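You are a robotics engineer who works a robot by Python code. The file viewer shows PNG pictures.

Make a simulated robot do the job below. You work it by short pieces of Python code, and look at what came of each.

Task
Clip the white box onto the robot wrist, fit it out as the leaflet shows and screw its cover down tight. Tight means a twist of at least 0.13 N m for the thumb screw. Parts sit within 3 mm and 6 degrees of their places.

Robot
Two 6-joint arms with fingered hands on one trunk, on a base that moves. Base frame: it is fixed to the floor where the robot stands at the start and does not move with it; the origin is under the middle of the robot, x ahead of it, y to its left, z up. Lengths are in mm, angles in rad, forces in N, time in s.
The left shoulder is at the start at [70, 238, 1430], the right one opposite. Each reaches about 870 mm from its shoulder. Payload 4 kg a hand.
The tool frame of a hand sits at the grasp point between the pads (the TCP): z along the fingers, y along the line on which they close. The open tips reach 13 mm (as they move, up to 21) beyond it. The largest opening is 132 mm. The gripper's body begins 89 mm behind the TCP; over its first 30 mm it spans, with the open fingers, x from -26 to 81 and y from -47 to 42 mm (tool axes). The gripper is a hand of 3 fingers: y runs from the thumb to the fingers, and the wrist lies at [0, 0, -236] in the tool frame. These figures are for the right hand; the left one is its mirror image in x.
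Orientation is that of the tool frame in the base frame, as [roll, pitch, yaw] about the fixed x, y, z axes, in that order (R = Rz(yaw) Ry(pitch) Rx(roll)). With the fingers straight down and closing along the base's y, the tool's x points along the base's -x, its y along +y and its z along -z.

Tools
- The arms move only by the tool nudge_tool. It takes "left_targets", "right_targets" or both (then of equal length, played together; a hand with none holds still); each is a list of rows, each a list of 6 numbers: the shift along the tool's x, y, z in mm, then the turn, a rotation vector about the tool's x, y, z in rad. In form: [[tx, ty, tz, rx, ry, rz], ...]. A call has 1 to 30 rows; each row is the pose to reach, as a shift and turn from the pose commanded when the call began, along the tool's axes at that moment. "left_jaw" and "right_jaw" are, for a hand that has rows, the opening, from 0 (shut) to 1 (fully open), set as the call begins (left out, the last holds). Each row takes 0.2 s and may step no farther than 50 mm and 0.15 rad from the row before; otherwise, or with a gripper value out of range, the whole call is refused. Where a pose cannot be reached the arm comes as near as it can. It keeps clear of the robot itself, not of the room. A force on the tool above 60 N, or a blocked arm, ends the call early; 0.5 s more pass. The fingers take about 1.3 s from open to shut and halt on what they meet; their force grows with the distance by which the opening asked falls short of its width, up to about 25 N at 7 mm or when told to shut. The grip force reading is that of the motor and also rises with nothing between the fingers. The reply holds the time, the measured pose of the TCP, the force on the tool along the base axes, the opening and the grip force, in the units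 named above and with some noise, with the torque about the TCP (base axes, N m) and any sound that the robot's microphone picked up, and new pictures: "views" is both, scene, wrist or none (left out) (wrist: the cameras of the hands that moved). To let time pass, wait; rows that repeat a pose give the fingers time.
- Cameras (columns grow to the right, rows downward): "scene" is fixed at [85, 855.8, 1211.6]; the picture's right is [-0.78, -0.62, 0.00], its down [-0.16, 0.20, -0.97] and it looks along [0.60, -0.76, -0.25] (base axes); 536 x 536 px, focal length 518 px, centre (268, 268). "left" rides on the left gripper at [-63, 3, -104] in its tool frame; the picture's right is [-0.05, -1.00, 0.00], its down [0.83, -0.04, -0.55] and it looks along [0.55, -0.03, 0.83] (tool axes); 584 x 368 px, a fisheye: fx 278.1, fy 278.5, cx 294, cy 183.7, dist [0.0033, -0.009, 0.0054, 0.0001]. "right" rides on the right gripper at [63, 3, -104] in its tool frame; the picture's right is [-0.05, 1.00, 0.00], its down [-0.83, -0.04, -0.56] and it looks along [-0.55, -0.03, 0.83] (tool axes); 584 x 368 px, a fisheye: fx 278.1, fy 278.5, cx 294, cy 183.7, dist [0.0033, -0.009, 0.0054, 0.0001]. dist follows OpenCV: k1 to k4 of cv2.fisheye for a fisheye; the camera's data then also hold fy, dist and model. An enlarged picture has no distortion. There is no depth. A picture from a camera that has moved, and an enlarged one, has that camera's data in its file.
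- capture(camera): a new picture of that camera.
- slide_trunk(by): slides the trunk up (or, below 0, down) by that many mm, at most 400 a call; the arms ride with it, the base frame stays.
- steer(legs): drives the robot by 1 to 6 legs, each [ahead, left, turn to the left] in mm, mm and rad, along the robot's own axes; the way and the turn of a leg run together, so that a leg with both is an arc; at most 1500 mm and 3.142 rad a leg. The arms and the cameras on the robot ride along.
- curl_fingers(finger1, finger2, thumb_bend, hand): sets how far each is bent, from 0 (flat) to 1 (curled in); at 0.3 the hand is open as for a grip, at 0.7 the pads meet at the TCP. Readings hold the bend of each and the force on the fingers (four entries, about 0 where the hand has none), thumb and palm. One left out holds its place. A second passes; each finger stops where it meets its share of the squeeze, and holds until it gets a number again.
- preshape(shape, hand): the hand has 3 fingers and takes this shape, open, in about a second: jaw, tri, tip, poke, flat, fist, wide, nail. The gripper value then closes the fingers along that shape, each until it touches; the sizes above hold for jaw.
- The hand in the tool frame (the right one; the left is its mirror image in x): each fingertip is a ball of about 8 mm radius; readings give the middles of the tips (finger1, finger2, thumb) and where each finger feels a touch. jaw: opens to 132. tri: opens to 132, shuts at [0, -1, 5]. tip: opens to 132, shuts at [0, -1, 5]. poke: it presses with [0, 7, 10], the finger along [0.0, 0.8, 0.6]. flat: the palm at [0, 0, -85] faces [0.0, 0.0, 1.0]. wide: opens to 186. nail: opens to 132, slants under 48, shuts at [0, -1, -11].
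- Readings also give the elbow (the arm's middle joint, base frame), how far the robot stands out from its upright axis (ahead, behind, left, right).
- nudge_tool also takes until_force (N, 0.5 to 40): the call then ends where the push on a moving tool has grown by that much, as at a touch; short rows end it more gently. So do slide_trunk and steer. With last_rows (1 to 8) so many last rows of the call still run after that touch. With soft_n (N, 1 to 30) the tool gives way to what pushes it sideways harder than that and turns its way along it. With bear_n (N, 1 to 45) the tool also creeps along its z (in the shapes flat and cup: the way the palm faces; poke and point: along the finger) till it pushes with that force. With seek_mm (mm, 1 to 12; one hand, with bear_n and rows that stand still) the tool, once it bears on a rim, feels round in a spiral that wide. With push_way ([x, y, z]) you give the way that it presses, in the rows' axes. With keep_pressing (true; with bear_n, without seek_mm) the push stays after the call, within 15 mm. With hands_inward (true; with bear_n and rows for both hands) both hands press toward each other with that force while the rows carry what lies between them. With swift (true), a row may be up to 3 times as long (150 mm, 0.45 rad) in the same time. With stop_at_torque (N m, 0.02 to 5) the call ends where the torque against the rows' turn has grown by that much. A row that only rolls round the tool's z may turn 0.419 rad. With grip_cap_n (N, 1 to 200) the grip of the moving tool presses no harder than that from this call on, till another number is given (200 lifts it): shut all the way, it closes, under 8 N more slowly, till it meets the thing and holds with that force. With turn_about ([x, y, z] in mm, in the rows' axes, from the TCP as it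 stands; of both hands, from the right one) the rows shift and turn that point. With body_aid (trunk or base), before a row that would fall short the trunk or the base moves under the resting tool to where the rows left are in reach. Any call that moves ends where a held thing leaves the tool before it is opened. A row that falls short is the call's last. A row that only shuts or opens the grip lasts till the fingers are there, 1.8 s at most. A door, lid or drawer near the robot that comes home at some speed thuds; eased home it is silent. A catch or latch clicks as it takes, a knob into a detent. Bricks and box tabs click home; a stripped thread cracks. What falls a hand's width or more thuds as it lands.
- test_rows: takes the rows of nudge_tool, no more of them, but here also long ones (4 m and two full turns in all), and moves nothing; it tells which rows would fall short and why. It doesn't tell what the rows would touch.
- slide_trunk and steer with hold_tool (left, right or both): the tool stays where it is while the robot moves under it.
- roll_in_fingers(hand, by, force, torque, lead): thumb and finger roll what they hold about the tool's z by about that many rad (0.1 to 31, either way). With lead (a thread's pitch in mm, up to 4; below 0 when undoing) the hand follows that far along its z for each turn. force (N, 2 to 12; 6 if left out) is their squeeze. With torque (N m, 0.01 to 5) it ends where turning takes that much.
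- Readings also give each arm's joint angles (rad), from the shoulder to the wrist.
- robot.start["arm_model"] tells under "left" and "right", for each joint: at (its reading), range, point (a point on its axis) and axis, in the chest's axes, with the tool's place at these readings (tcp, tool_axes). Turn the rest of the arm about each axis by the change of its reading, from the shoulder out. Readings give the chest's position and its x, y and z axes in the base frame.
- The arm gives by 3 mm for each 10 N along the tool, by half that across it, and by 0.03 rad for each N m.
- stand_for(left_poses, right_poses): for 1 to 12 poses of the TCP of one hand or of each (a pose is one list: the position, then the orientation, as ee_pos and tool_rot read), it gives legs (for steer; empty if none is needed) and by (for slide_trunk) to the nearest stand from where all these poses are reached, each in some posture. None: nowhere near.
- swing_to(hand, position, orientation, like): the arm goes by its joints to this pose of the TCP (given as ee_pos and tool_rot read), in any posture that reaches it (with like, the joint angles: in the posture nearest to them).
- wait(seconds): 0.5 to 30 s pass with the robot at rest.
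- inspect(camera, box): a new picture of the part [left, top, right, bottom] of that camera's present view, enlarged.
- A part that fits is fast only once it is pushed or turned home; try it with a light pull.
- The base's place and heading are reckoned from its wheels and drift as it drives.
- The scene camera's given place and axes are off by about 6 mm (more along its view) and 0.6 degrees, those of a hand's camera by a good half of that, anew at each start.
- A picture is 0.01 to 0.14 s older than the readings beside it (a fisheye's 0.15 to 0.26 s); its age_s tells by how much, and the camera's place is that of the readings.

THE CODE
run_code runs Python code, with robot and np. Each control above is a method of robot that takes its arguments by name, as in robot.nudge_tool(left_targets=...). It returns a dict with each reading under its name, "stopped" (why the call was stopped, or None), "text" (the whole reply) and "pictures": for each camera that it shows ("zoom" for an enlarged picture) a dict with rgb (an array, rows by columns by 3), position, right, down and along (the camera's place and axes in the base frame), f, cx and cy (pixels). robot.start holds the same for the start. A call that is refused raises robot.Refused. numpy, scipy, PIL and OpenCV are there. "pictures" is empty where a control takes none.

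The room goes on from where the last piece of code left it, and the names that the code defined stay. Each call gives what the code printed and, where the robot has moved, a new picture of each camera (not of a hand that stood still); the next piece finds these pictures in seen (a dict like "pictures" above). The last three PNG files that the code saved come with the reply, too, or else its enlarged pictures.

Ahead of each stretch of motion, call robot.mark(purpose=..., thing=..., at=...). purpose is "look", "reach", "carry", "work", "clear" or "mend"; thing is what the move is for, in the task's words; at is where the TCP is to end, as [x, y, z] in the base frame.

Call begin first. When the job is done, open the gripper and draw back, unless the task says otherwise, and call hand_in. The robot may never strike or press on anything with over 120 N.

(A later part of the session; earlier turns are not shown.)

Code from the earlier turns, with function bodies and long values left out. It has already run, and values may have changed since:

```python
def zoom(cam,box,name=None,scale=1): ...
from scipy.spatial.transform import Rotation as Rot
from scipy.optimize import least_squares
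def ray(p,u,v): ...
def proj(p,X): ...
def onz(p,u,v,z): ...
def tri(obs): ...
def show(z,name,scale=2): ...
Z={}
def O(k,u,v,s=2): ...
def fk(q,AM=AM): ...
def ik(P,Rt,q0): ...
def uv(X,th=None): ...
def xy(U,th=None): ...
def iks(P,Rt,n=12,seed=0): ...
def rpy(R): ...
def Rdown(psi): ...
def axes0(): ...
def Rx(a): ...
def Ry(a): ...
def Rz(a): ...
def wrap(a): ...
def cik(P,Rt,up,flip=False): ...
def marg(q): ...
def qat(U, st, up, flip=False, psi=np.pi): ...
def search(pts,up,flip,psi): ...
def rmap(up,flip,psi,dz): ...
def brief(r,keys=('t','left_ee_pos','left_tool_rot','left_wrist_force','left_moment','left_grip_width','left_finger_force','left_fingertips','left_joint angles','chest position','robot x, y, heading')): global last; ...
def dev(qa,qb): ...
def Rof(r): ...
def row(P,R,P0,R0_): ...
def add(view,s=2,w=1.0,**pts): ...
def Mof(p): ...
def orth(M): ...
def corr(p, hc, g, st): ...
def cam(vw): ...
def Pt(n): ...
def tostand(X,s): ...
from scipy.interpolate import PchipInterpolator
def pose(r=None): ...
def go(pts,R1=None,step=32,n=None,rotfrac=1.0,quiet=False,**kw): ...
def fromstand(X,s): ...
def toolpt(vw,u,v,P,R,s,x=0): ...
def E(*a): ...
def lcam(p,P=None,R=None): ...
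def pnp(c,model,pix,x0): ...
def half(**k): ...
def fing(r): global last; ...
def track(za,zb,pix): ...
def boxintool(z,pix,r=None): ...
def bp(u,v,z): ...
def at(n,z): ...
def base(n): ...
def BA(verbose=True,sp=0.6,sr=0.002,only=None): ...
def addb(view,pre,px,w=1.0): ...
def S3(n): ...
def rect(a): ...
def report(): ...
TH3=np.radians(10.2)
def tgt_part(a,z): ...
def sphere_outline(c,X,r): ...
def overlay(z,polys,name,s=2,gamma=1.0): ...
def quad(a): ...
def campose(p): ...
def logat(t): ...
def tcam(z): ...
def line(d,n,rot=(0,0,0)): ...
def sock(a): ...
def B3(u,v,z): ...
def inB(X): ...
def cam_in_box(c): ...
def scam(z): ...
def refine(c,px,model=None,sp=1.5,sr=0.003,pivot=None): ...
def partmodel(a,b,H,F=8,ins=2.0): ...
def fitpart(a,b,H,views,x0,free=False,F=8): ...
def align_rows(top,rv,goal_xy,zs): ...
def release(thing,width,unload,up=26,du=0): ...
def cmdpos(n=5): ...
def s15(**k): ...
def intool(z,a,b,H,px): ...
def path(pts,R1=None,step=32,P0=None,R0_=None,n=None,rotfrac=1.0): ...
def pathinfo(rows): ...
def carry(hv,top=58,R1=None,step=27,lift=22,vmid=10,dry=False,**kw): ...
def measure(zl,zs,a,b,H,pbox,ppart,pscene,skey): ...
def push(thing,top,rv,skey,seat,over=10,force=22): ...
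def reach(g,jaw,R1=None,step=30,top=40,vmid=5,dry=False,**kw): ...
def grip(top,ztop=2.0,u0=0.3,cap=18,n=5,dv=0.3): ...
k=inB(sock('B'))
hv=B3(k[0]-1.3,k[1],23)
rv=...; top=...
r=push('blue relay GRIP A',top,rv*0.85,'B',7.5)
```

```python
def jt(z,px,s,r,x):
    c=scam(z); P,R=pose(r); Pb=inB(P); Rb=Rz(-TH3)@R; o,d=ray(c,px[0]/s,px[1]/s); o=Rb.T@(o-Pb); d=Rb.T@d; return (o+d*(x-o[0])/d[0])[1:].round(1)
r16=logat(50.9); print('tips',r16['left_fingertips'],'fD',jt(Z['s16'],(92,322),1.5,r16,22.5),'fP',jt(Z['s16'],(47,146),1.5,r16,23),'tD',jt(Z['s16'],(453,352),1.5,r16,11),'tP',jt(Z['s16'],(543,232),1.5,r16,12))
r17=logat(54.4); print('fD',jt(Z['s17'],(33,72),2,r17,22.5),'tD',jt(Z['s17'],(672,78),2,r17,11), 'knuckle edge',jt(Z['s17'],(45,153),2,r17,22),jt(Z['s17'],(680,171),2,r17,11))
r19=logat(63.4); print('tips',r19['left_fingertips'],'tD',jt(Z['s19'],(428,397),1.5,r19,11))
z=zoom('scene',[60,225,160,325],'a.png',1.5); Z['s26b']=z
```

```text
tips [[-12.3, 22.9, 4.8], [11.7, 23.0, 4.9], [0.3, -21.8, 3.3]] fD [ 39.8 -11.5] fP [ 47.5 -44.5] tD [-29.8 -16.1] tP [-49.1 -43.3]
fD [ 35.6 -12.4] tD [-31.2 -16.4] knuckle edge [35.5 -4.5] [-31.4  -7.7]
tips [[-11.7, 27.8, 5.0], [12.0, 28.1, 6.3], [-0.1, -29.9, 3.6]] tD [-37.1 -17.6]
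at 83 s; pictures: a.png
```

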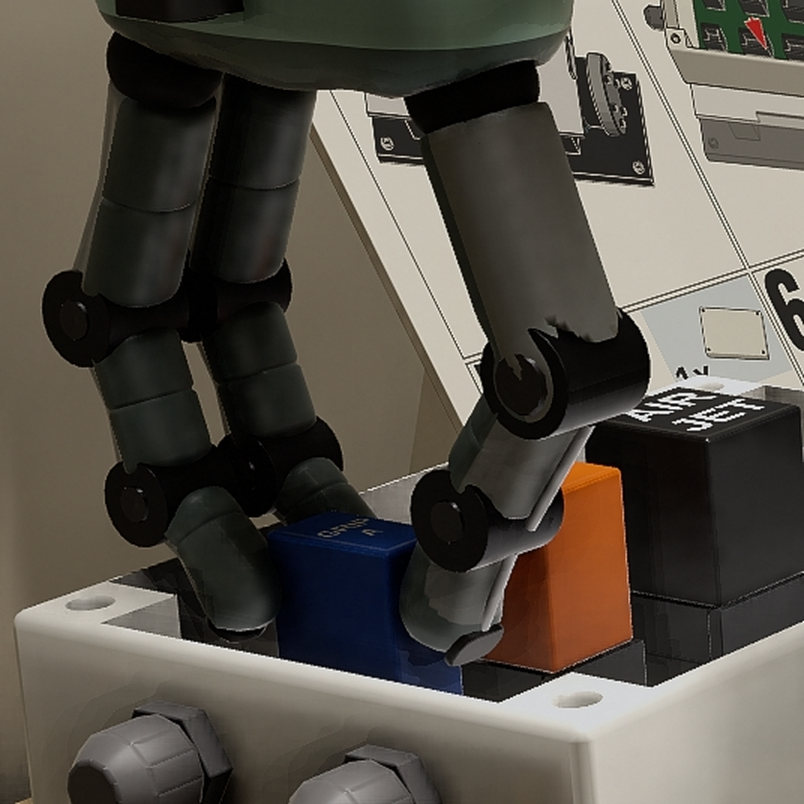

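```python
RL=Rz(TH3)@Ry(np.radians(-10))@Rdown(0); GC=np.array([0,0.3,4.2])
release('blue relay GRIP A',33,11,up=30,du=-3)
def gpose(a,depth=5.0): return rect(a)[0]-[0,0,depth]-RL@GC
g=gpose('g7'); print(inB(g))
r=reach(g,27,R1=RL,dry=True,top=42)
```

```text
t 84.0 pos [708.4, 439.6, 988.1] F [0.7, 0.0, 0.4] M [0.03, -0.06, -0.07] w 23.7 ff [7.0, 11.0, 0.0, 0.1, 15.2, 0.1] 
   tips [[-12.8, 17.8, 3.2], [11.8, 20.0, 5.0], [0.5, -19.2, 2.9]] touch [[-5.7, 17.0, 3.4], [9.4, 16.5, 4.7], [0.1, -12.5, 3.3]] 
t 85.9 pos [706.4, 440.2, 1018.5] F [-0.9, 0.2, -0.1] M [0.03, 0.0, 0.0] w 33.7 ff [0.0, 0.0, 0.0, 0.1, 0.0, 0.1] 
   tips [[-12.1, 24.1, 4.6], [11.8, 23.8, 4.8], [0.4, -25.2, 3.5]] touch None 
[-209.18   83.38 -101.63]
[[   7.   -9.  -29.  -53.  -81. -105. -124. -140. -155. -174. -196. -209. -209. -209.]
 [  39.   33.   26.   20.   15.   16.   26.   39.   53.   65.   77.   83.   83.   83.]
 [  36.   40.   42.   42.   40.   36.   20.   -4.  -28.  -46.  -59.  -72.  -87. -102.]] 
q2 [0.8  0.85 0.92 1.02 1.17 1.4  9.   9.   1.38 1.34 1.35 1.27 1.15 1.06]
NOT MOVED left hand would fall short: row 7, 8 (row 7: the arm can't take that pose from this posture; short by 18.0 mm and 0.017 rad; another posture of the arm reaches the last pose; with body_aid the robot l
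at 86 s; pictures: scene, right, left
```

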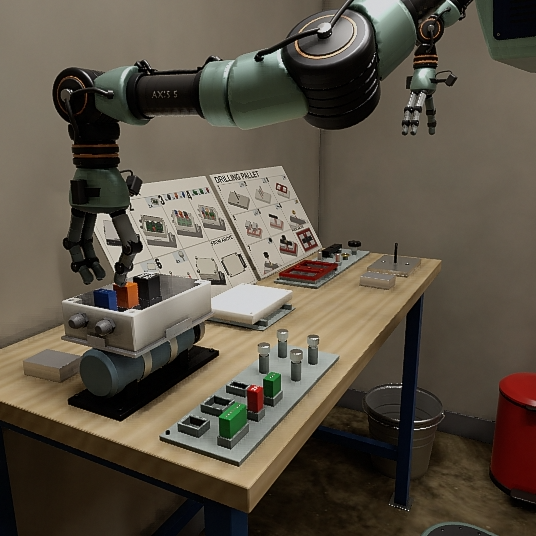

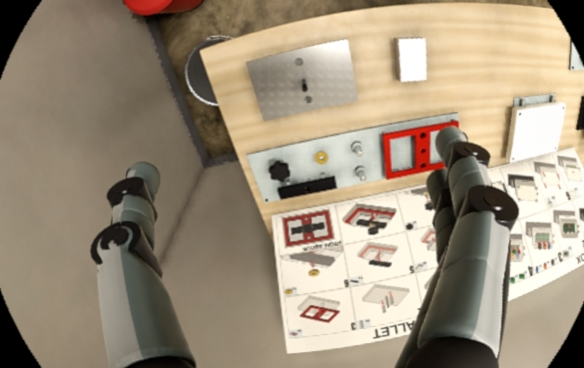

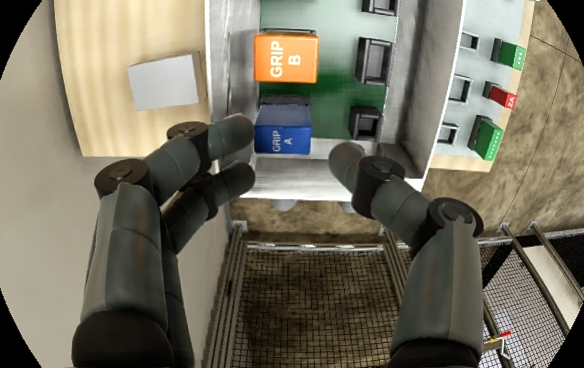

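```python
def Rtilt(t,yaw=0): return Rz(TH3+np.radians(yaw))@Ry(np.radians(-t))@Rdown(0)
def curtilt():
    R=Rz(-TH3)@pose()[1]; return np.degrees(np.arcsin(R[0,2]))
def plan(wps,step=29,R1=None):
    # wps: (u,v,z,tilt) in box coordinates
    P0=cmdpos(); R0_=pose()[1]; t0=curtilt(); Q=np.array([list(inB(P0))+[t0]]+[list(w) for w in wps],float)
    d=np.r_[0,np.cumsum(np.maximum(np.linalg.norm(np.diff(Q*[1,1,1,3],axis=0),axis=1),1e-3))]
    f=PchipInterpolator(d,Q,axis=0); n=int(max(2,np.ceil(d[-1]/step*1.25)))
    t=np.arange(1,n+1)/n; s=0.5*t+0.5*(0.5-0.5*np.cos(np.pi*t))
    e0=Rot.from_matrix(Rtilt(t0).T@R0_).as_rotvec(); e1=np.zeros(3) if R1 is None else Rot.from_matrix(Rtilt(Q[-1,3]).T@R1).as_rotvec()
    rows=[]
    for si in s:
        q=f(si*d[-1]); rows.append(row(B3(*q[:3]),Rtilt(q[3])@Rot.from_rotvec(e0*(1-si)+e1*si).as_matrix(),P0,R0_))
    return rows
def run(rows,dry=False,lim=1.42,**kw):
    t=robot.test_rows(left_targets=rows)['text']; m=pathinfo(rows)
    if dry or m>lim or not t.startswith('every'): print('NOT MOVED',t[:200]); return None
    r=robot.nudge_tool(left_targets=rows+[rows[-1]],**kw); fing(r); print(r['left_tool_rot']); return r
gb=inB(g); robot.mark(purpose='reach',thing='long green terminal block',at=[float(a) for a in g])
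r=run(plan([(-30,36,38,0),(-100,28,28,0),(-160,50,-30,1),(gb[0]+3,gb[1]-2,gb[2]+30,8),(*gb,10)]),left_jaw=27/132)
if r:
    Z['l27']=zoom('left',[215,70,375,230],'a.png',1.5)
    Z['s27']=zoom('scene',[175,345,285,455],'b.png',1.5)
```

```text
[[   6.  -10.  -30.  -54.  -80. -105. -126. -145. -163. -183. -199. -206. -208. -209.]
 [  42.   39.   36.   32.   29.   28.   33.   42.   51.   64.   76.   81.   83.   83.]
 [  35.   37.   38.   37.   33.   26.   10.  -13.  -32.  -46.  -59.  -72.  -88. -102.]] 
q2 [0.8  0.85 0.91 0.99 1.09 1.21 1.26 1.25 1.24 1.3  1.33 1.25 1.14 1.06]
t 89.2 pos [474.1, 434.9, 885.1] F [0.3, -0.3, 0.4] M [0.01, -0.02, 0.0] w 27.7 ff [0.0, 0.0, 0.1, 0.0, 0.1, 0.0] 
   tips [[-11.4, 21.5, 4.8], [11.6, 20.6, 4.4], [0.4, -22.2, 3.6]] touch None 
[2.969, 0.005, 1.754]
at 89 s; pictures: scene, left, a.png, b.png
```

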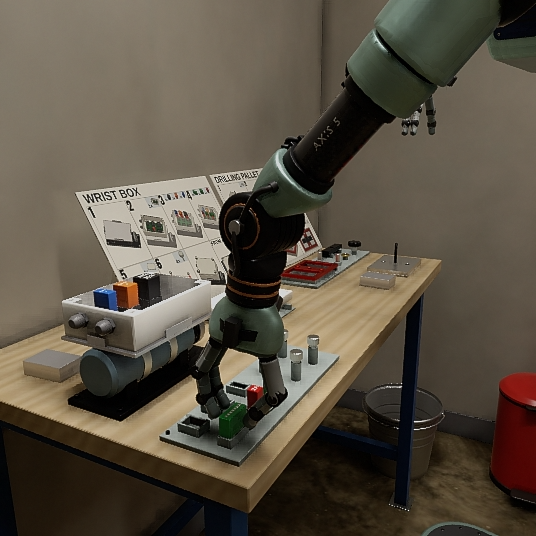

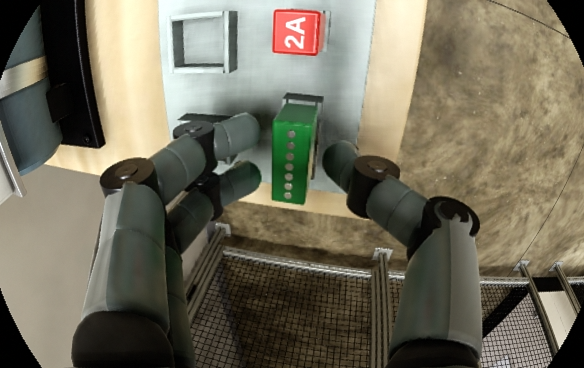

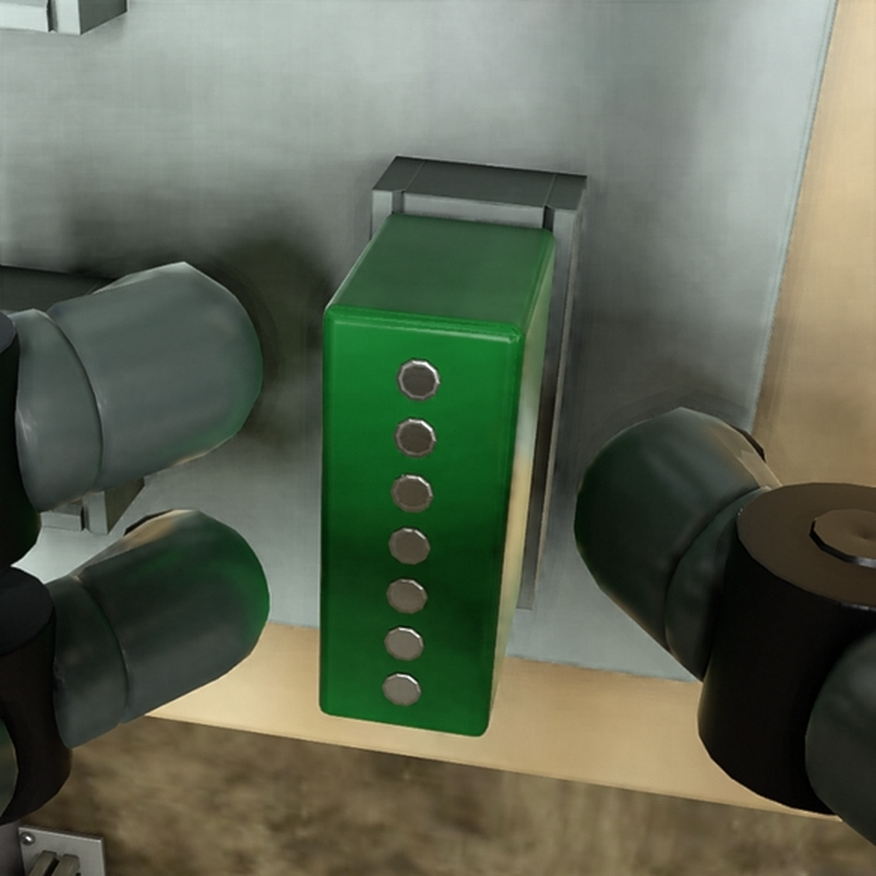

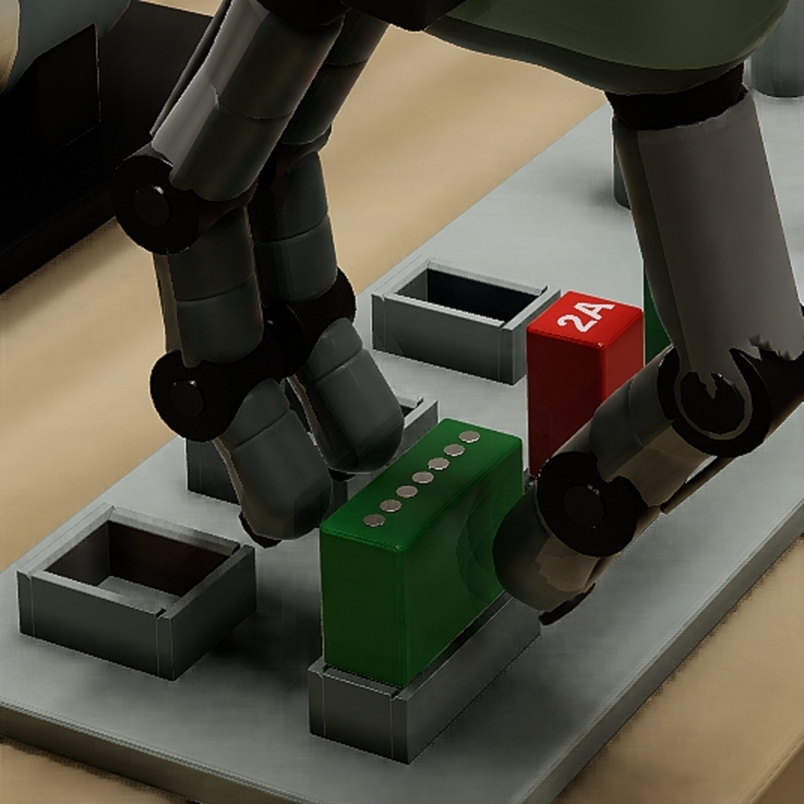

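```python
def intool(z,a,b,H,px):
    c=tcam(z); q=dict(c); Rb=Rz(-TH3)@pose()[1]
    q.update(position=Rb@c['position'],right=Rb@c['right'],down=Rb@c['down'],along=Rb@c['along'])
    top,rv,foot=fitpart(a,b,H,[(q,px,1)],np.array([0,0,1.]),True); return top,rv
def gripL(top,depth=5.0,cap=16,n=5,gc=GC):
    Rb=Rz(-TH3)@pose()[1]; d=Rb.T@(top-[0,0,depth])-gc; print('shift',d.round(1))
    r=robot.nudge_tool(left_targets=[list(d)+[0,0,0]]*n,left_jaw=0.0,grip_cap_n=cap); fing(r); return r
top,rv=intool(Z['l27'],16,40,26,s15(tpm=(324,306),tmm=(524,326),tmp=(486,738),tpp=(320,712),bpm=(394,213),bmm=(555,230)))
r=gripL(top,5.3)
Z['l28']=zoom('left',[215,70,375,230],'a.png',1.5)
Z['s28']=zoom('scene',[175,345,285,455],'b.png',1.5)
```

```text
top [ 1.37  0.61 -0.6 ] rot deg [1.13 0.31 0.41] H,F,inset [26.53  8.    2.  ] foot [  1.17   1.33 -37.12] rms 0.65
shift [0.6 0.  1.8]
t 90.5 pos [474.2, 435.5, 883.4] F [-0.19, -0.03, 0.26] M [0.01, -0.02, -0.04] w 11.7 ff [7.7, 7.5, 0.0, 0.0, 15.1, 0.0] 
   tips [[-11.9, 12.7, 4.0], [12.2, 14.0, 5.1], [0.2, -13.5, 3.4]] touch [[-11.4, 8.6, 3.6], [11.7, 8.1, 4.0], [0.2, -8.8, 5.1]]
at 91 s; pictures: scene, left, a.png, b.png
```

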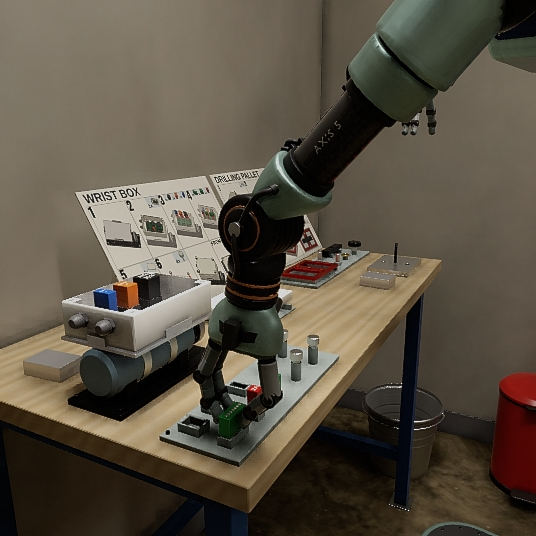

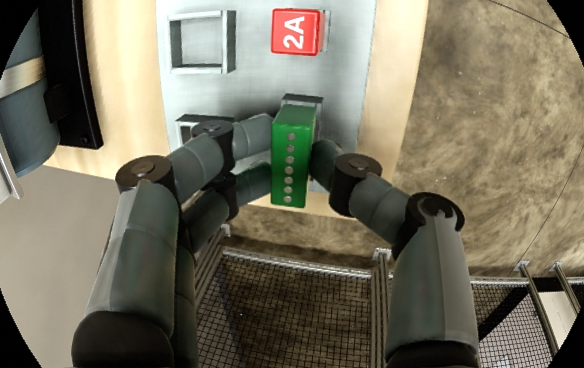

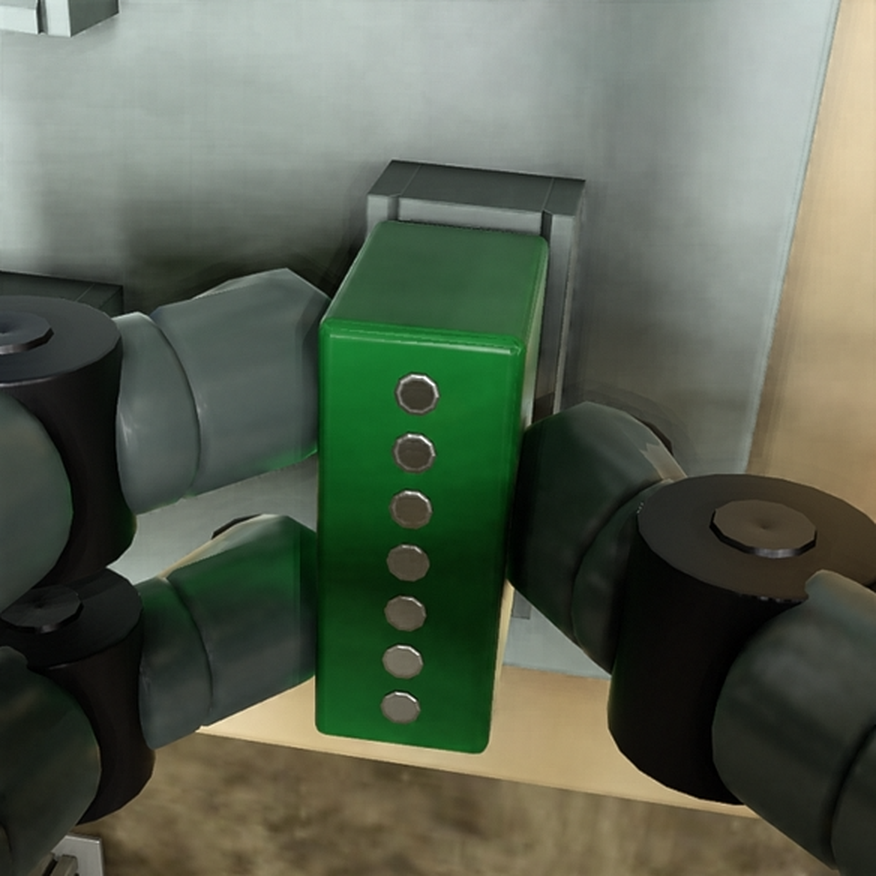

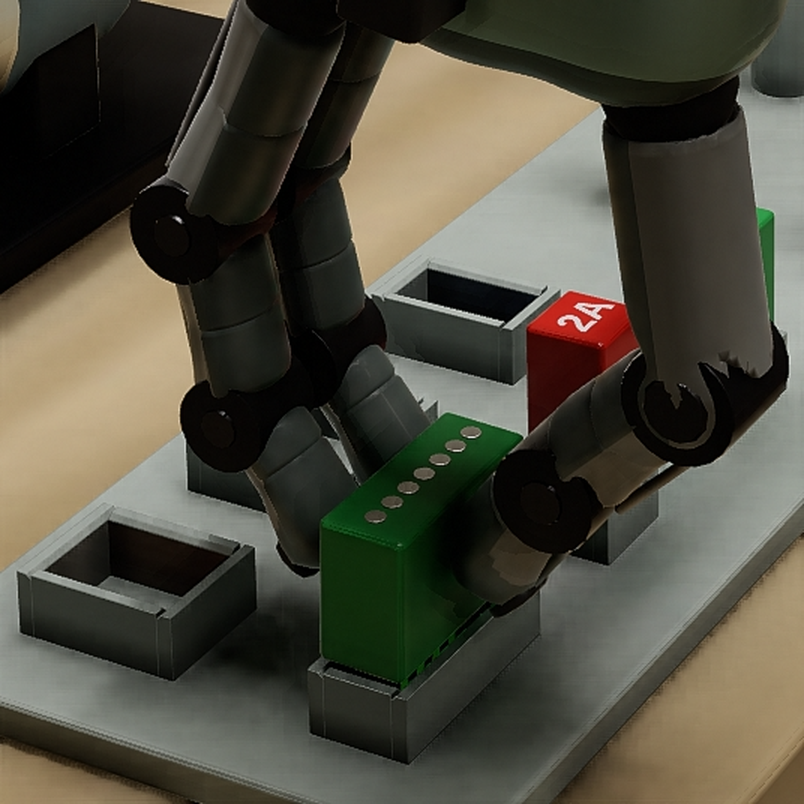

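```python
def carryL(skey,hz,thing):
    a=inB(cmdpos()); k=inB(sock(skey)); u1,v1=k[0]-1.1,k[1]
    robot.mark(purpose='carry',thing=thing,at=[float(x) for x in B3(u1,v1,hz-17)])
    vm=lambda f,m:min(a[1]+(v1-a[1])*f,m)
    return plan([(a[0],a[1],a[2]+19,10),(a[0]+18,vm(.1,72),a[2]+50,4),(-152,vm(.3,42),-14,0),(-108,vm(.6,18),38,0),(-68,vm(.85,42),52,4),(u1-6,v1-1,44,9),(u1,v1,hz+14,10),(u1,v1,hz,10)],step=27)
r=run(carryL('G7',15,'long green terminal block'))
if r:
    Z['l29']=zoom('left',[205,50,385,230],'a.png',2)
    Z['s29']=zoom('scene',[135,255,210,330],'b.png',1.5)
```

```text
[[-208. -207. -200. -188. -175. -160. -144. -130. -115.  -98.  -79.  -62.  -44.  -33.  -29.  -29.]
 [  83.   82.   77.   69.   60.   48.   36.   25.   13.   -1.  -15.  -28.  -40.  -44.  -43.  -43.]
 [ -92.  -79.  -65.  -51.  -37.  -22.   -5.   16.   33.   44.   51.   52.   48.   42.   27.   15.]] 
q2 [1.12 1.21 1.27 1.29 1.3  1.28 1.29 1.32 1.29 1.18 1.1  1.02 0.93 0.88 0.84 0.81]
t 94.3 pos [673.2, 344.7, 1000.9] F [-0.5, 0.4, 0.4] M [0.02, -0.03, 0.01] w 11.6 ff [7.4, 7.3, 0.1, 0.0, 14.6, 0.0] 
   tips [[-11.9, 12.7, 4.0], [12.2, 14.0, 5.1], [0.2, -13.5, 3.4]] touch [[-11.1, 8.1, 4.4], [11.3, 8.2, 3.6], [-0.4, -8.6, 5.5]] 
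[2.965, -0.003, 1.748]
at 94 s; pictures: scene, left, a.png, b.png
```

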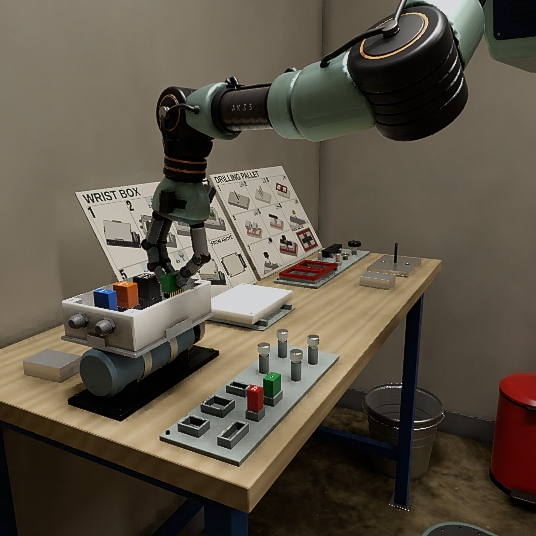

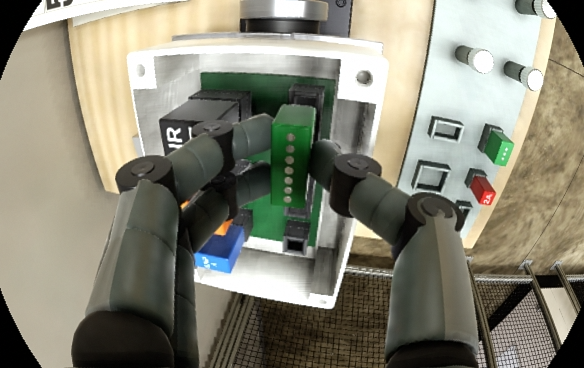

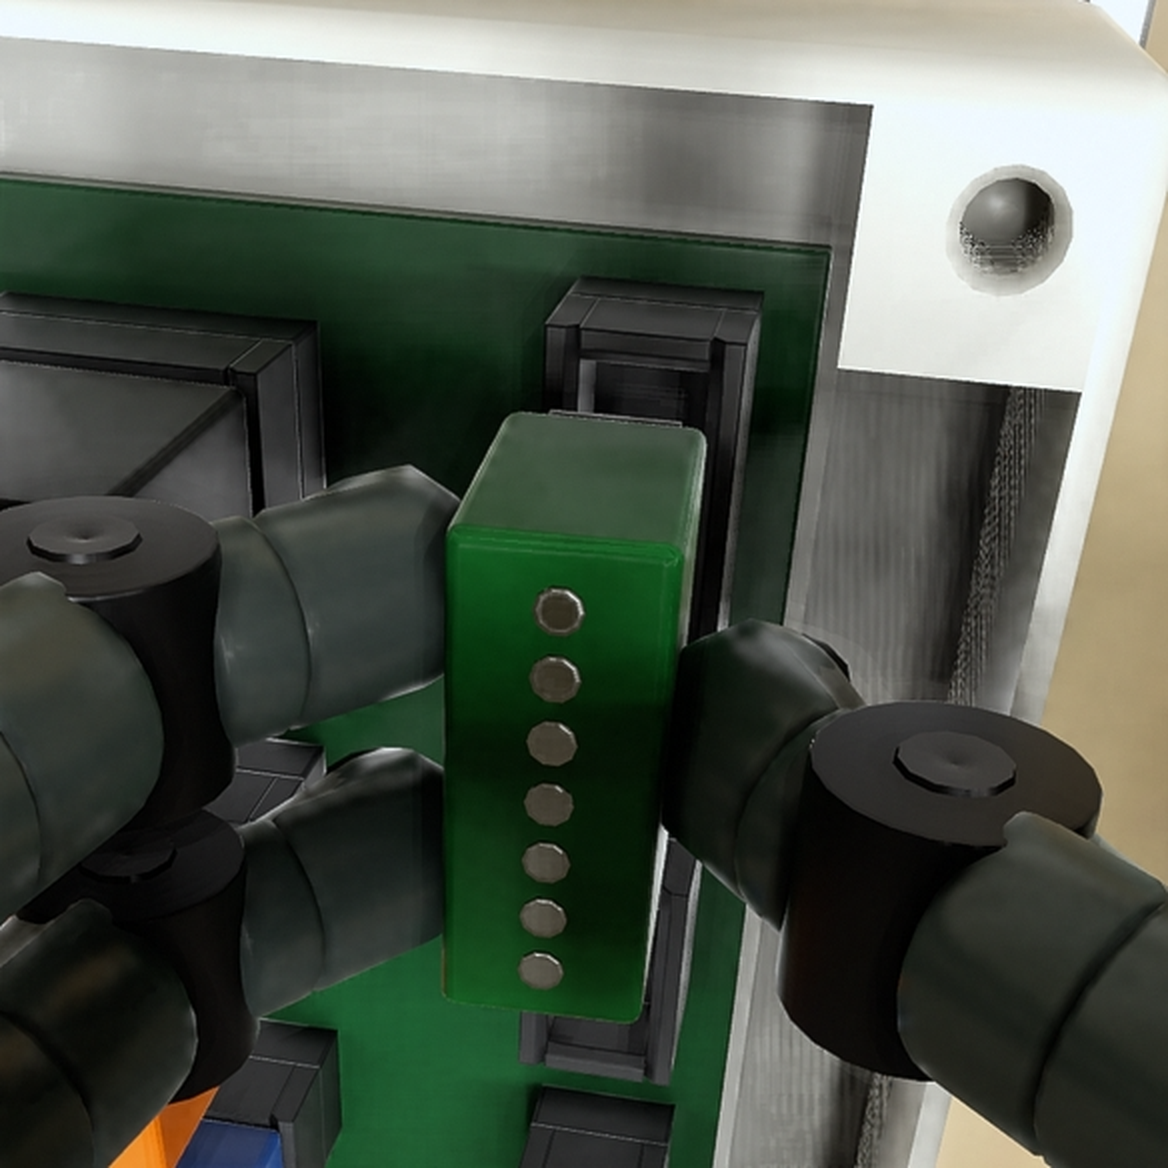

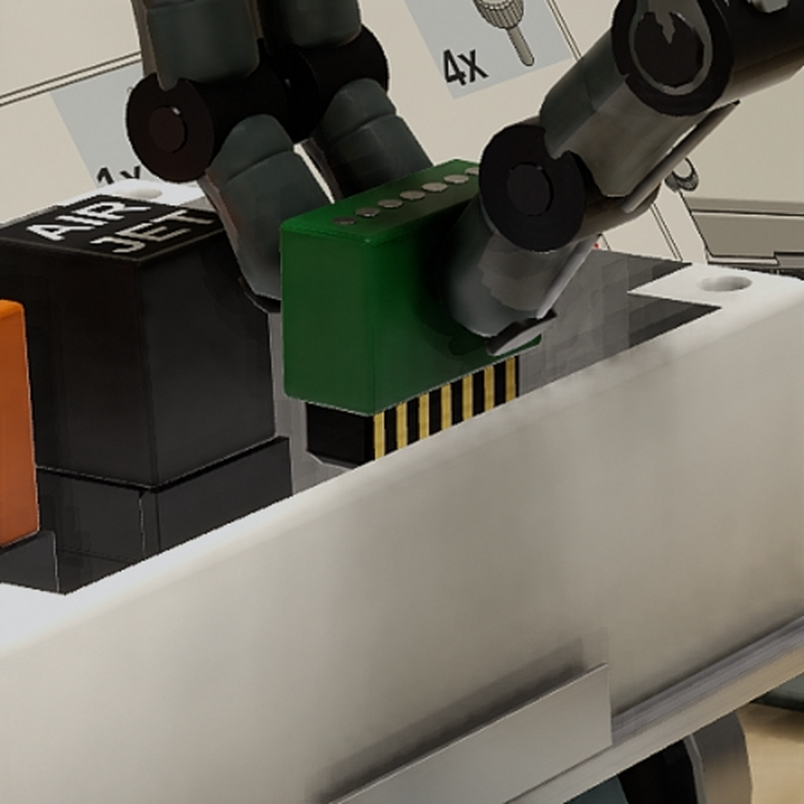

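```python
top,rv,foot=measure(Z['l29'],Z['s29'],16,40,26,
 half(G7_pm=(545,324),G7_mm=(745,344),K_mm=(259,372),G3_pp=(520,1062),G3_mp=(663,1084),h_mm=(1010,230)),
 half(tpm=(447,525),tmm=(686,546),tmp=(640,1023),tpp=(442,997),bpm=(511,411),bmm=(705,430),fpm=(551,409),fmm=(683,422)),
 s15(tpp=(280,224),tpm=(456,158),tmp=(370,239),bpp=(286,397),bmp=(370,416),bmm=(541,346),fpp=(308,452)),'G7')
```

```text
cam shift [-1.47  0.33 -0.06] [-1.81 -0.66  0.76] rms 0.73
  top [-28.97 -42.7   18.6 ] rot deg [ 0.65 -2.75 -0.21] H,F,inset [25.25  8.45  2.43] foot [-27.26 -42.3  -17.06] rms 0.63
socket [-27.92 -42.8  -26.42] tcp [-28.93 -41.98  14.7 ]
at 94 s; pictures: none, as the robot has not moved
```

```python
r=push('long green terminal block',top+[0.4,0,0],rv*0.7,'G7',-0.8)
Z['l30']=zoom('left',[205,50,385,230],'a.png',1.5)
Z['s30']=zoom('scene',[135,255,210,330],'b.png',1.2)
```

```text
t 96.8 pos [673.3, 343.5, 981.0] F [-2.1, 2.1, 18.2] M [-0.09, 0.34, -0.02] w 13.7 ff [9.1, 8.9, 0.0, 0.0, 30.7, 0.0] 
   tips [[-11.9, 12.7, 4.0], [11.9, 13.2, 5.1], [0.7, -13.7, 3.6]] touch [[-12.1, 7.4, 3.9], [12.1, 7.8, 3.6], [-0.1, -7.8, 2.8]] 
['heard: snap'] [-29.05 -43.18  -5.2 ] cmd [-29.48 -43.94 -13.56]
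at 97 s; pictures: scene, left, a.png, b.png
```

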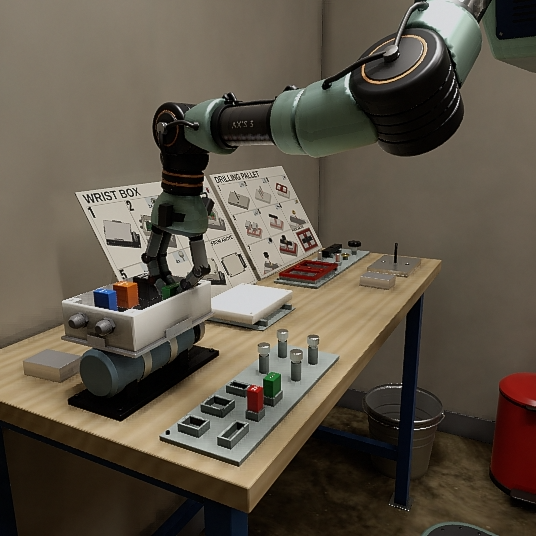

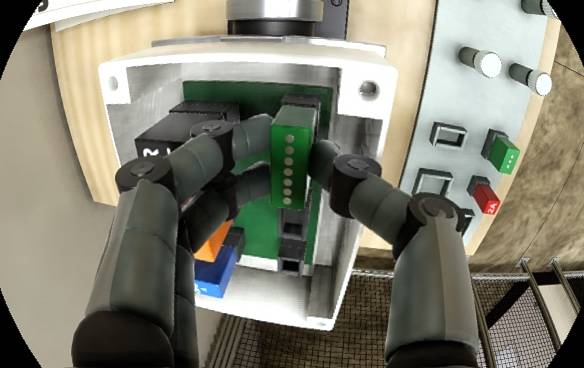

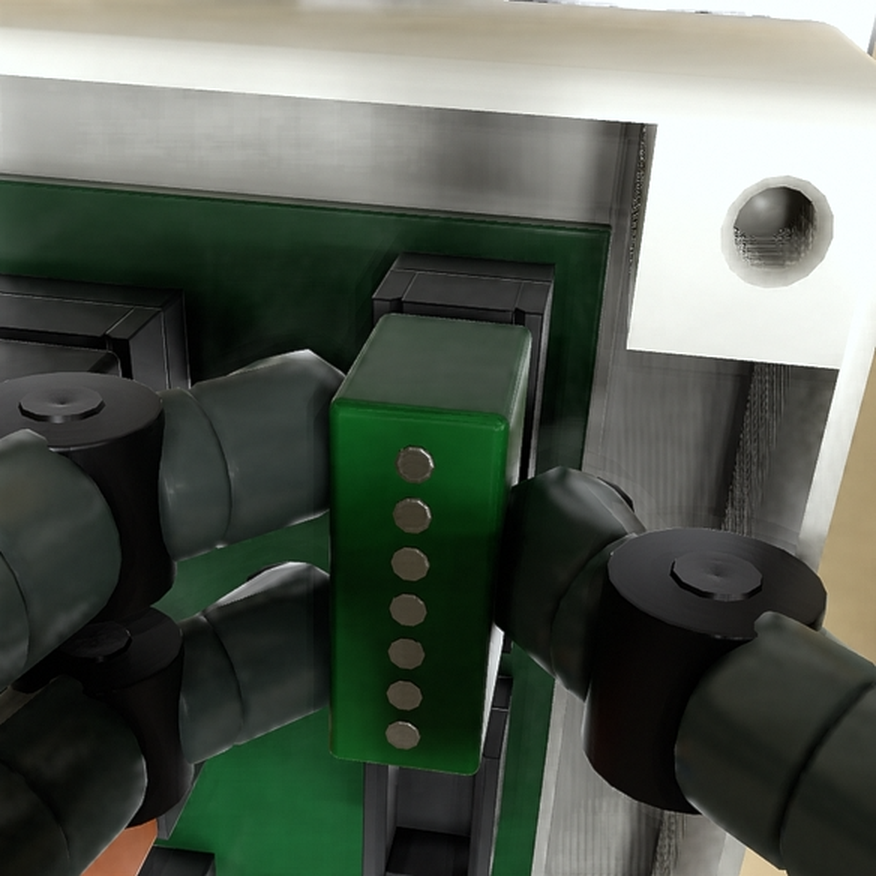

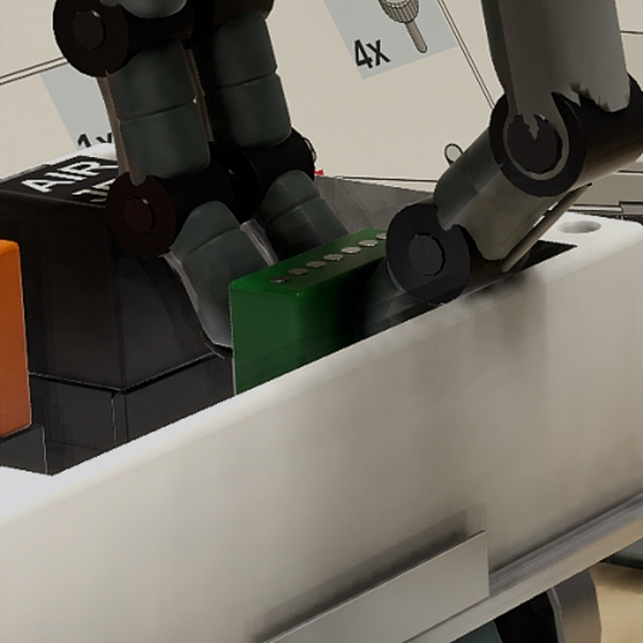

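```python
_=measure(Z['l30'],Z['s30'],16,40,25.3,s15(G7_pm=(371,296),G7_mm=(545,314),K_mm=(130,339),h_mm=(777,231)),s15(tpm=(331,399),tmm=(511,415),tmp=(477,777),tpp=(329,756),bpm=(385,314),bmm=(531,328)),None,'G7')
def releaseL(thing,width,unload,up=32,t=4):
    a=inB(cmdpos()); t0=curtilt(); robot.mark(purpose='clear',thing=thing,at=[float(x) for x in B3(a[0],a[1],a[2]+unload+up)])
    Rb=Rz(-TH3)@pose()[1]; d=Rb.T@np.array([0,0,unload])
    r=robot.nudge_tool(left_targets=[list(d*.6)+[0,0,0],list(d)+[0,0,0]]); fing(r)
    a=inB(cmdpos()); rows=plan([(a[0],a[1],a[2]+up*.5,(t0+t)/2),(a[0]-2,a[1],a[2]+up,t)],step=16)
    r=robot.nudge_tool(left_targets=rows,left_jaw=width/132); fing(r)
releaseL('long green terminal block',19,9.8)
LEAN=6; RL=Rtilt(LEAN)
g=gpose('g3',4.5); gb=inB(g); robot.mark(purpose='reach',thing='short green terminal block',at=[float(a) for a in g])
r=run(plan([(-70,-40,30,2),(-112,-34,20,2),(-170,-25,-35,4),(gb[0]+3,gb[1],gb[2]+28,LEAN),(*gb,LEAN)]),left_jaw=27/132)
if r: Z['l31']=zoom('left',[215,70,375,230],'a.png',1.5)
```

```text
cam shift [-0.72  0.41 -1.1 ] [ 0.42 -0.89  1.59] rms 1.27
  top [-28.12 -43.27   0.35] rot deg [ 0.94  0.2  -0.24] H,F,inset [24.96  8.    2.  ] foot [-28.24 -42.69 -34.61] rms 0.55
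socket [-27.92 -42.8  -26.42] tcp [-29.05 -43.18  -5.2 ]
t 97.5 pos [672.5, 343.3, 983.0] F [-1.8, -1.9, -0.5] M [0.04, 0.01, -0.02] w 12.3 ff [7.2, 7.4, 0.1, 0.0, 16.3, 0.0] 
   tips [[-11.9, 12.7, 4.0], [11.9, 13.2, 5.1], [0.2, -13.8, 3.3]] touch [[-12.7, 7.4, 4.1], [11.9, 8.2, 3.9], [-0.1, -7.9, 5.1]] 
t 98.5 pos [671.5, 343.5, 1016.3] F [-0.1, 0.5, 0.5] M [0.0, 0.0, -0.02] w 16.5 ff [0.0, 0.1, 0.0, 0.0, 0.0, 0.0] 
   tips [[-11.7, 15.6, 5.0], [12.1, 15.9, 4.8], [-1.3, -16.7, 3.2]] touch None 
[[ -45.  -63.  -85. -110. -132. -152. -171. -192. -205. -208. -209.]
 [ -42.  -41.  -38.  -34.  -31.  -28.  -25.  -22.  -20.  -20.  -20.]
 [  29.   30.   28.   21.    7.  -14.  -36.  -53.  -70.  -87. -101.]] 
q2 [0.81 0.86 0.95 1.04 1.1  1.09 1.06 1.05 1.   0.91 0.85]
t 101.2 pos [492.3, 333.9, 884.3] F [-0.1, -1.2, 0.0] M [-0.03, 0.01, 0.0] w 27.1 ff [0.0, 0.1, 0.1, 0.0, 0.0, 0.1] 
   tips [[-12.0, 22.2, 5.1], [11.5, 21.8, 5.3], [-0.1, -22.2, 4.4]] touch None 
[3.042, 0.002, 1.752]
at 101 s; pictures: scene, left, a.png
```

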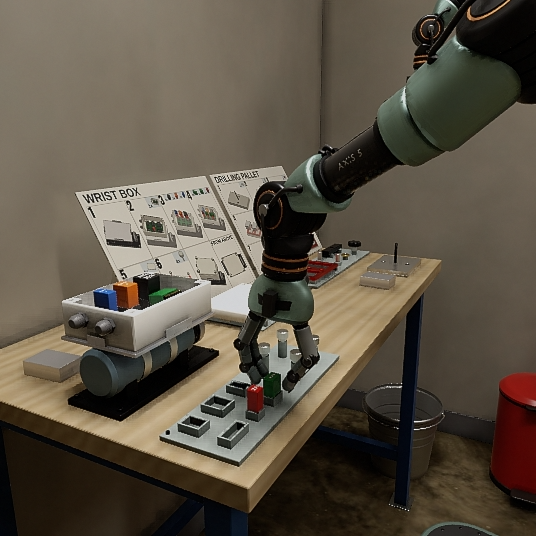

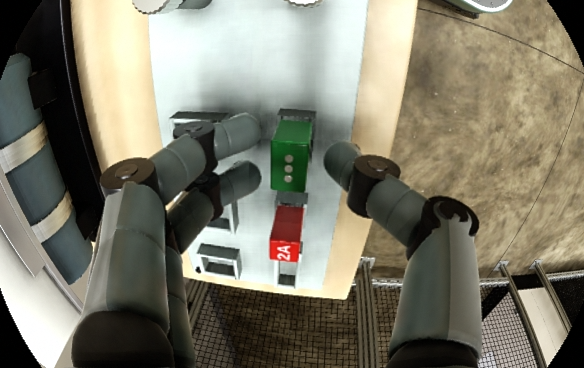

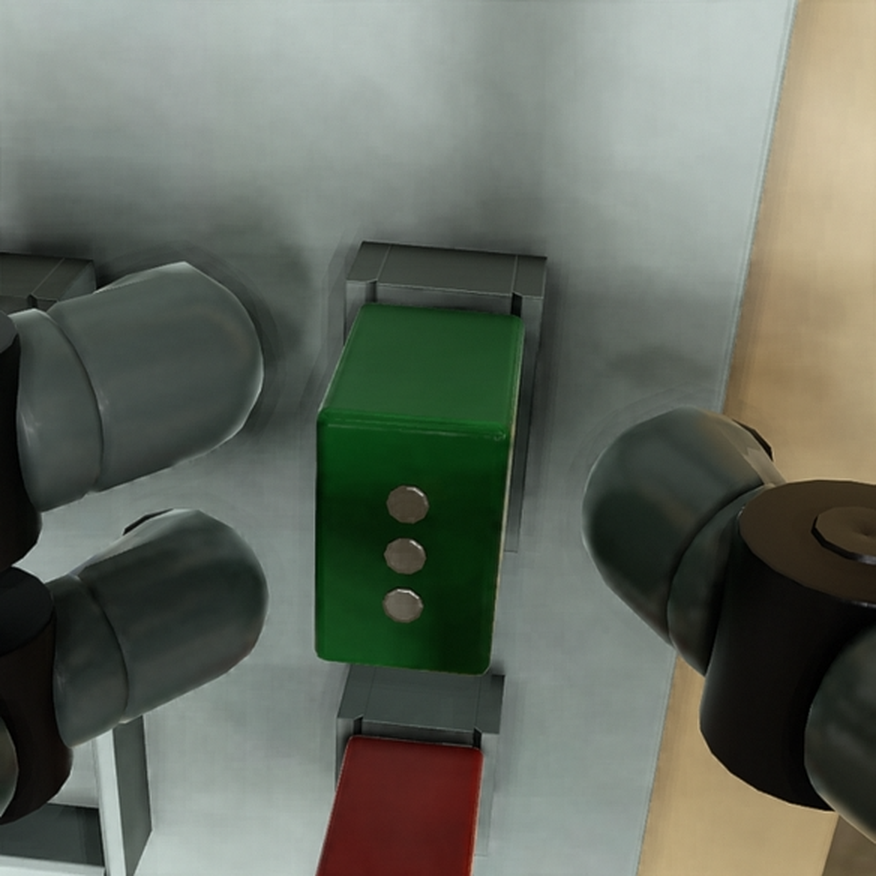

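```python
top,rv=intool(Z['l31'],16,25,26,s15(tpm=(317,409),tmm=(516,424),tmp=(487,676),tpp=(315,658),bpm=(362,304),bmm=(524,315)))
r=gripL(top,4.0)
Z['l32']=zoom('left',[215,70,375,230],'a.png',1.2)
Z['s32']=zoom('scene',[125,262,195,332],'b.png',1.5)
```

```text
top [1.5  0.86 0.63] rot deg [ 0.41 -0.05 -0.15] H,F,inset [24.22  8.    2.  ] foot [  1.53   1.1  -33.59] rms 0.92
shift [ 0.9  0.9 -0.7]
t 102.5 pos [491.5, 335.2, 887.1] F [0.35, 0.02, 0.1] M [-0.03, 0.0, 0.03] w 11.6 ff [6.8, 7.2, 0.0, 0.0, 14.0, 0.0] 
   tips [[-12.0, 13.7, 4.3], [12.2, 12.7, 4.8], [-0.2, -13.9, 4.0]] touch [[-12.3, 7.6, 4.8], [10.7, 7.9, 4.8], [-0.3, -8.2, 4.4]]
at 103 s; pictures: scene, left, a.png, b.png
```

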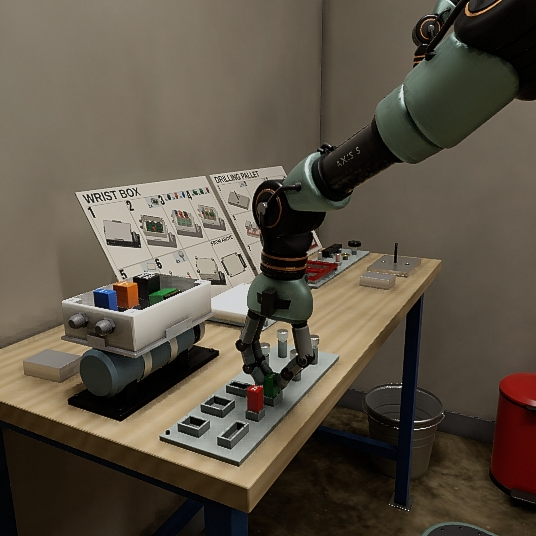

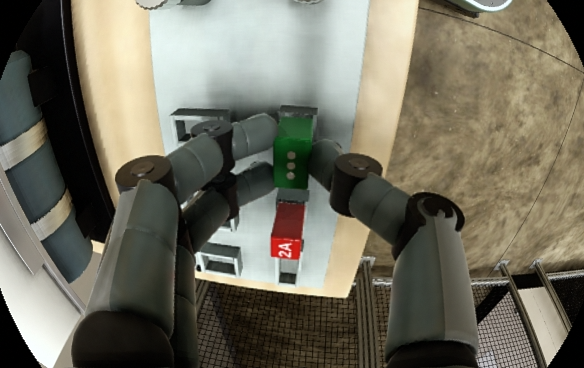

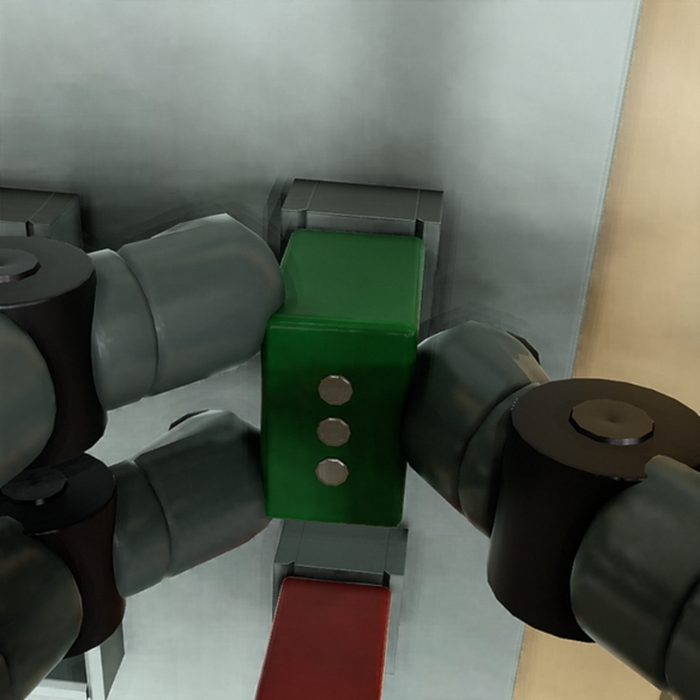

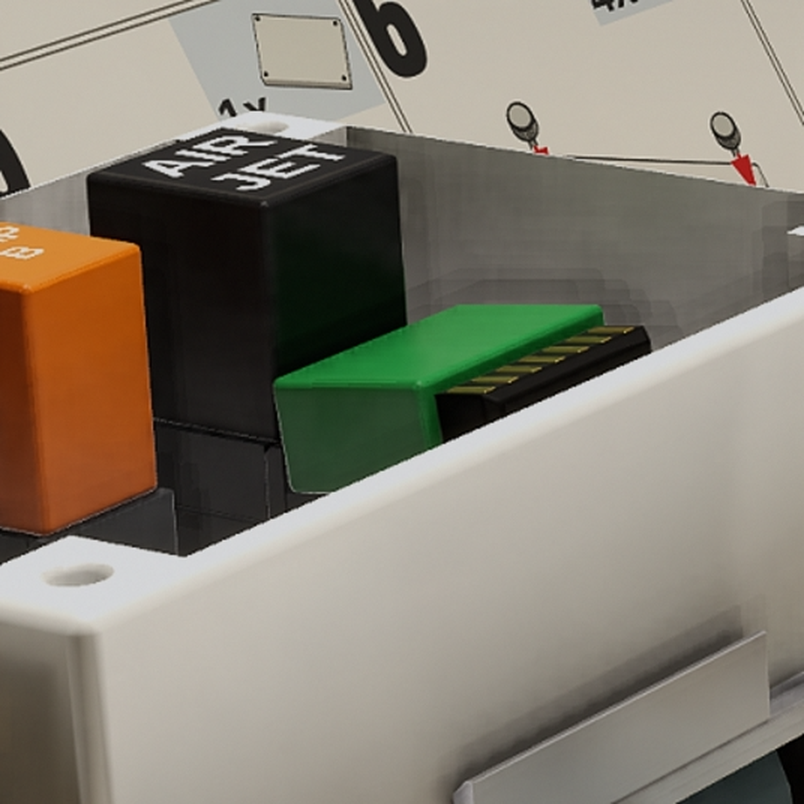

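```python
Z['s33']=zoom('scene',[140,275,190,325],'a.png',2)
c2=scam(Z['s32']); c2['position']=c2['position']+np.array([-.2,.23,.16])
# part frame as upright: t=top, b=body bottom, f=foot; the face that looked at the robot (m) is now up
m=partmodel(16,40,25.5,8.4,2.4)
px=s15(tmp=(274,383),tmm=(458,305),bmm=(601,305),bmp=(418,385),tpp=(289,488),fmm=(643,328),fmp=(484,393))
def f(x):
    R=Rot.from_rotvec(x[3:]).as_matrix()
    return (proj(c2,np.array([m[n] for n in px])@R.T+x[:3])-np.array(list(px.values()))).ravel()
s=least_squares(f,[-14,-43,-18,0,1.57,0]); R=Rot.from_rotvec(s.x[3:]).as_matrix(); print(s.x[:3],np.degrees(s.x[3:]),np.sqrt(np.mean(s.fun**2)))
for n in m: print(n,(R@m[n]+s.x[:3]).round(1),end='; ')
```

```text
[ 12.85 -51.95 -26.33] [-0.04 97.19  0.3 ] 1.1354296544780582
tpp [ 11.8 -32.2 -34. ]; bpp [-13.5 -32.3 -30.8]; fpp [-21.5 -34.5 -27.6]; tpm [ 12.  -71.7 -34.1]; bpm [-13.3 -71.8 -30.9]; fpm [-21.4 -69.7 -27.7]; tmm [ 13.9 -71.7 -18.7]; bmm [-11.4 -71.8 -15.5]; fmm [-20.  -69.7 -16.6]; tmp [ 13.8 -32.2 -18.6]; bmp [-11.5 -32.3 -15.4]; fmp [-20.1 -34.5 -16.5];
at 103 s; pictures: a.png
```

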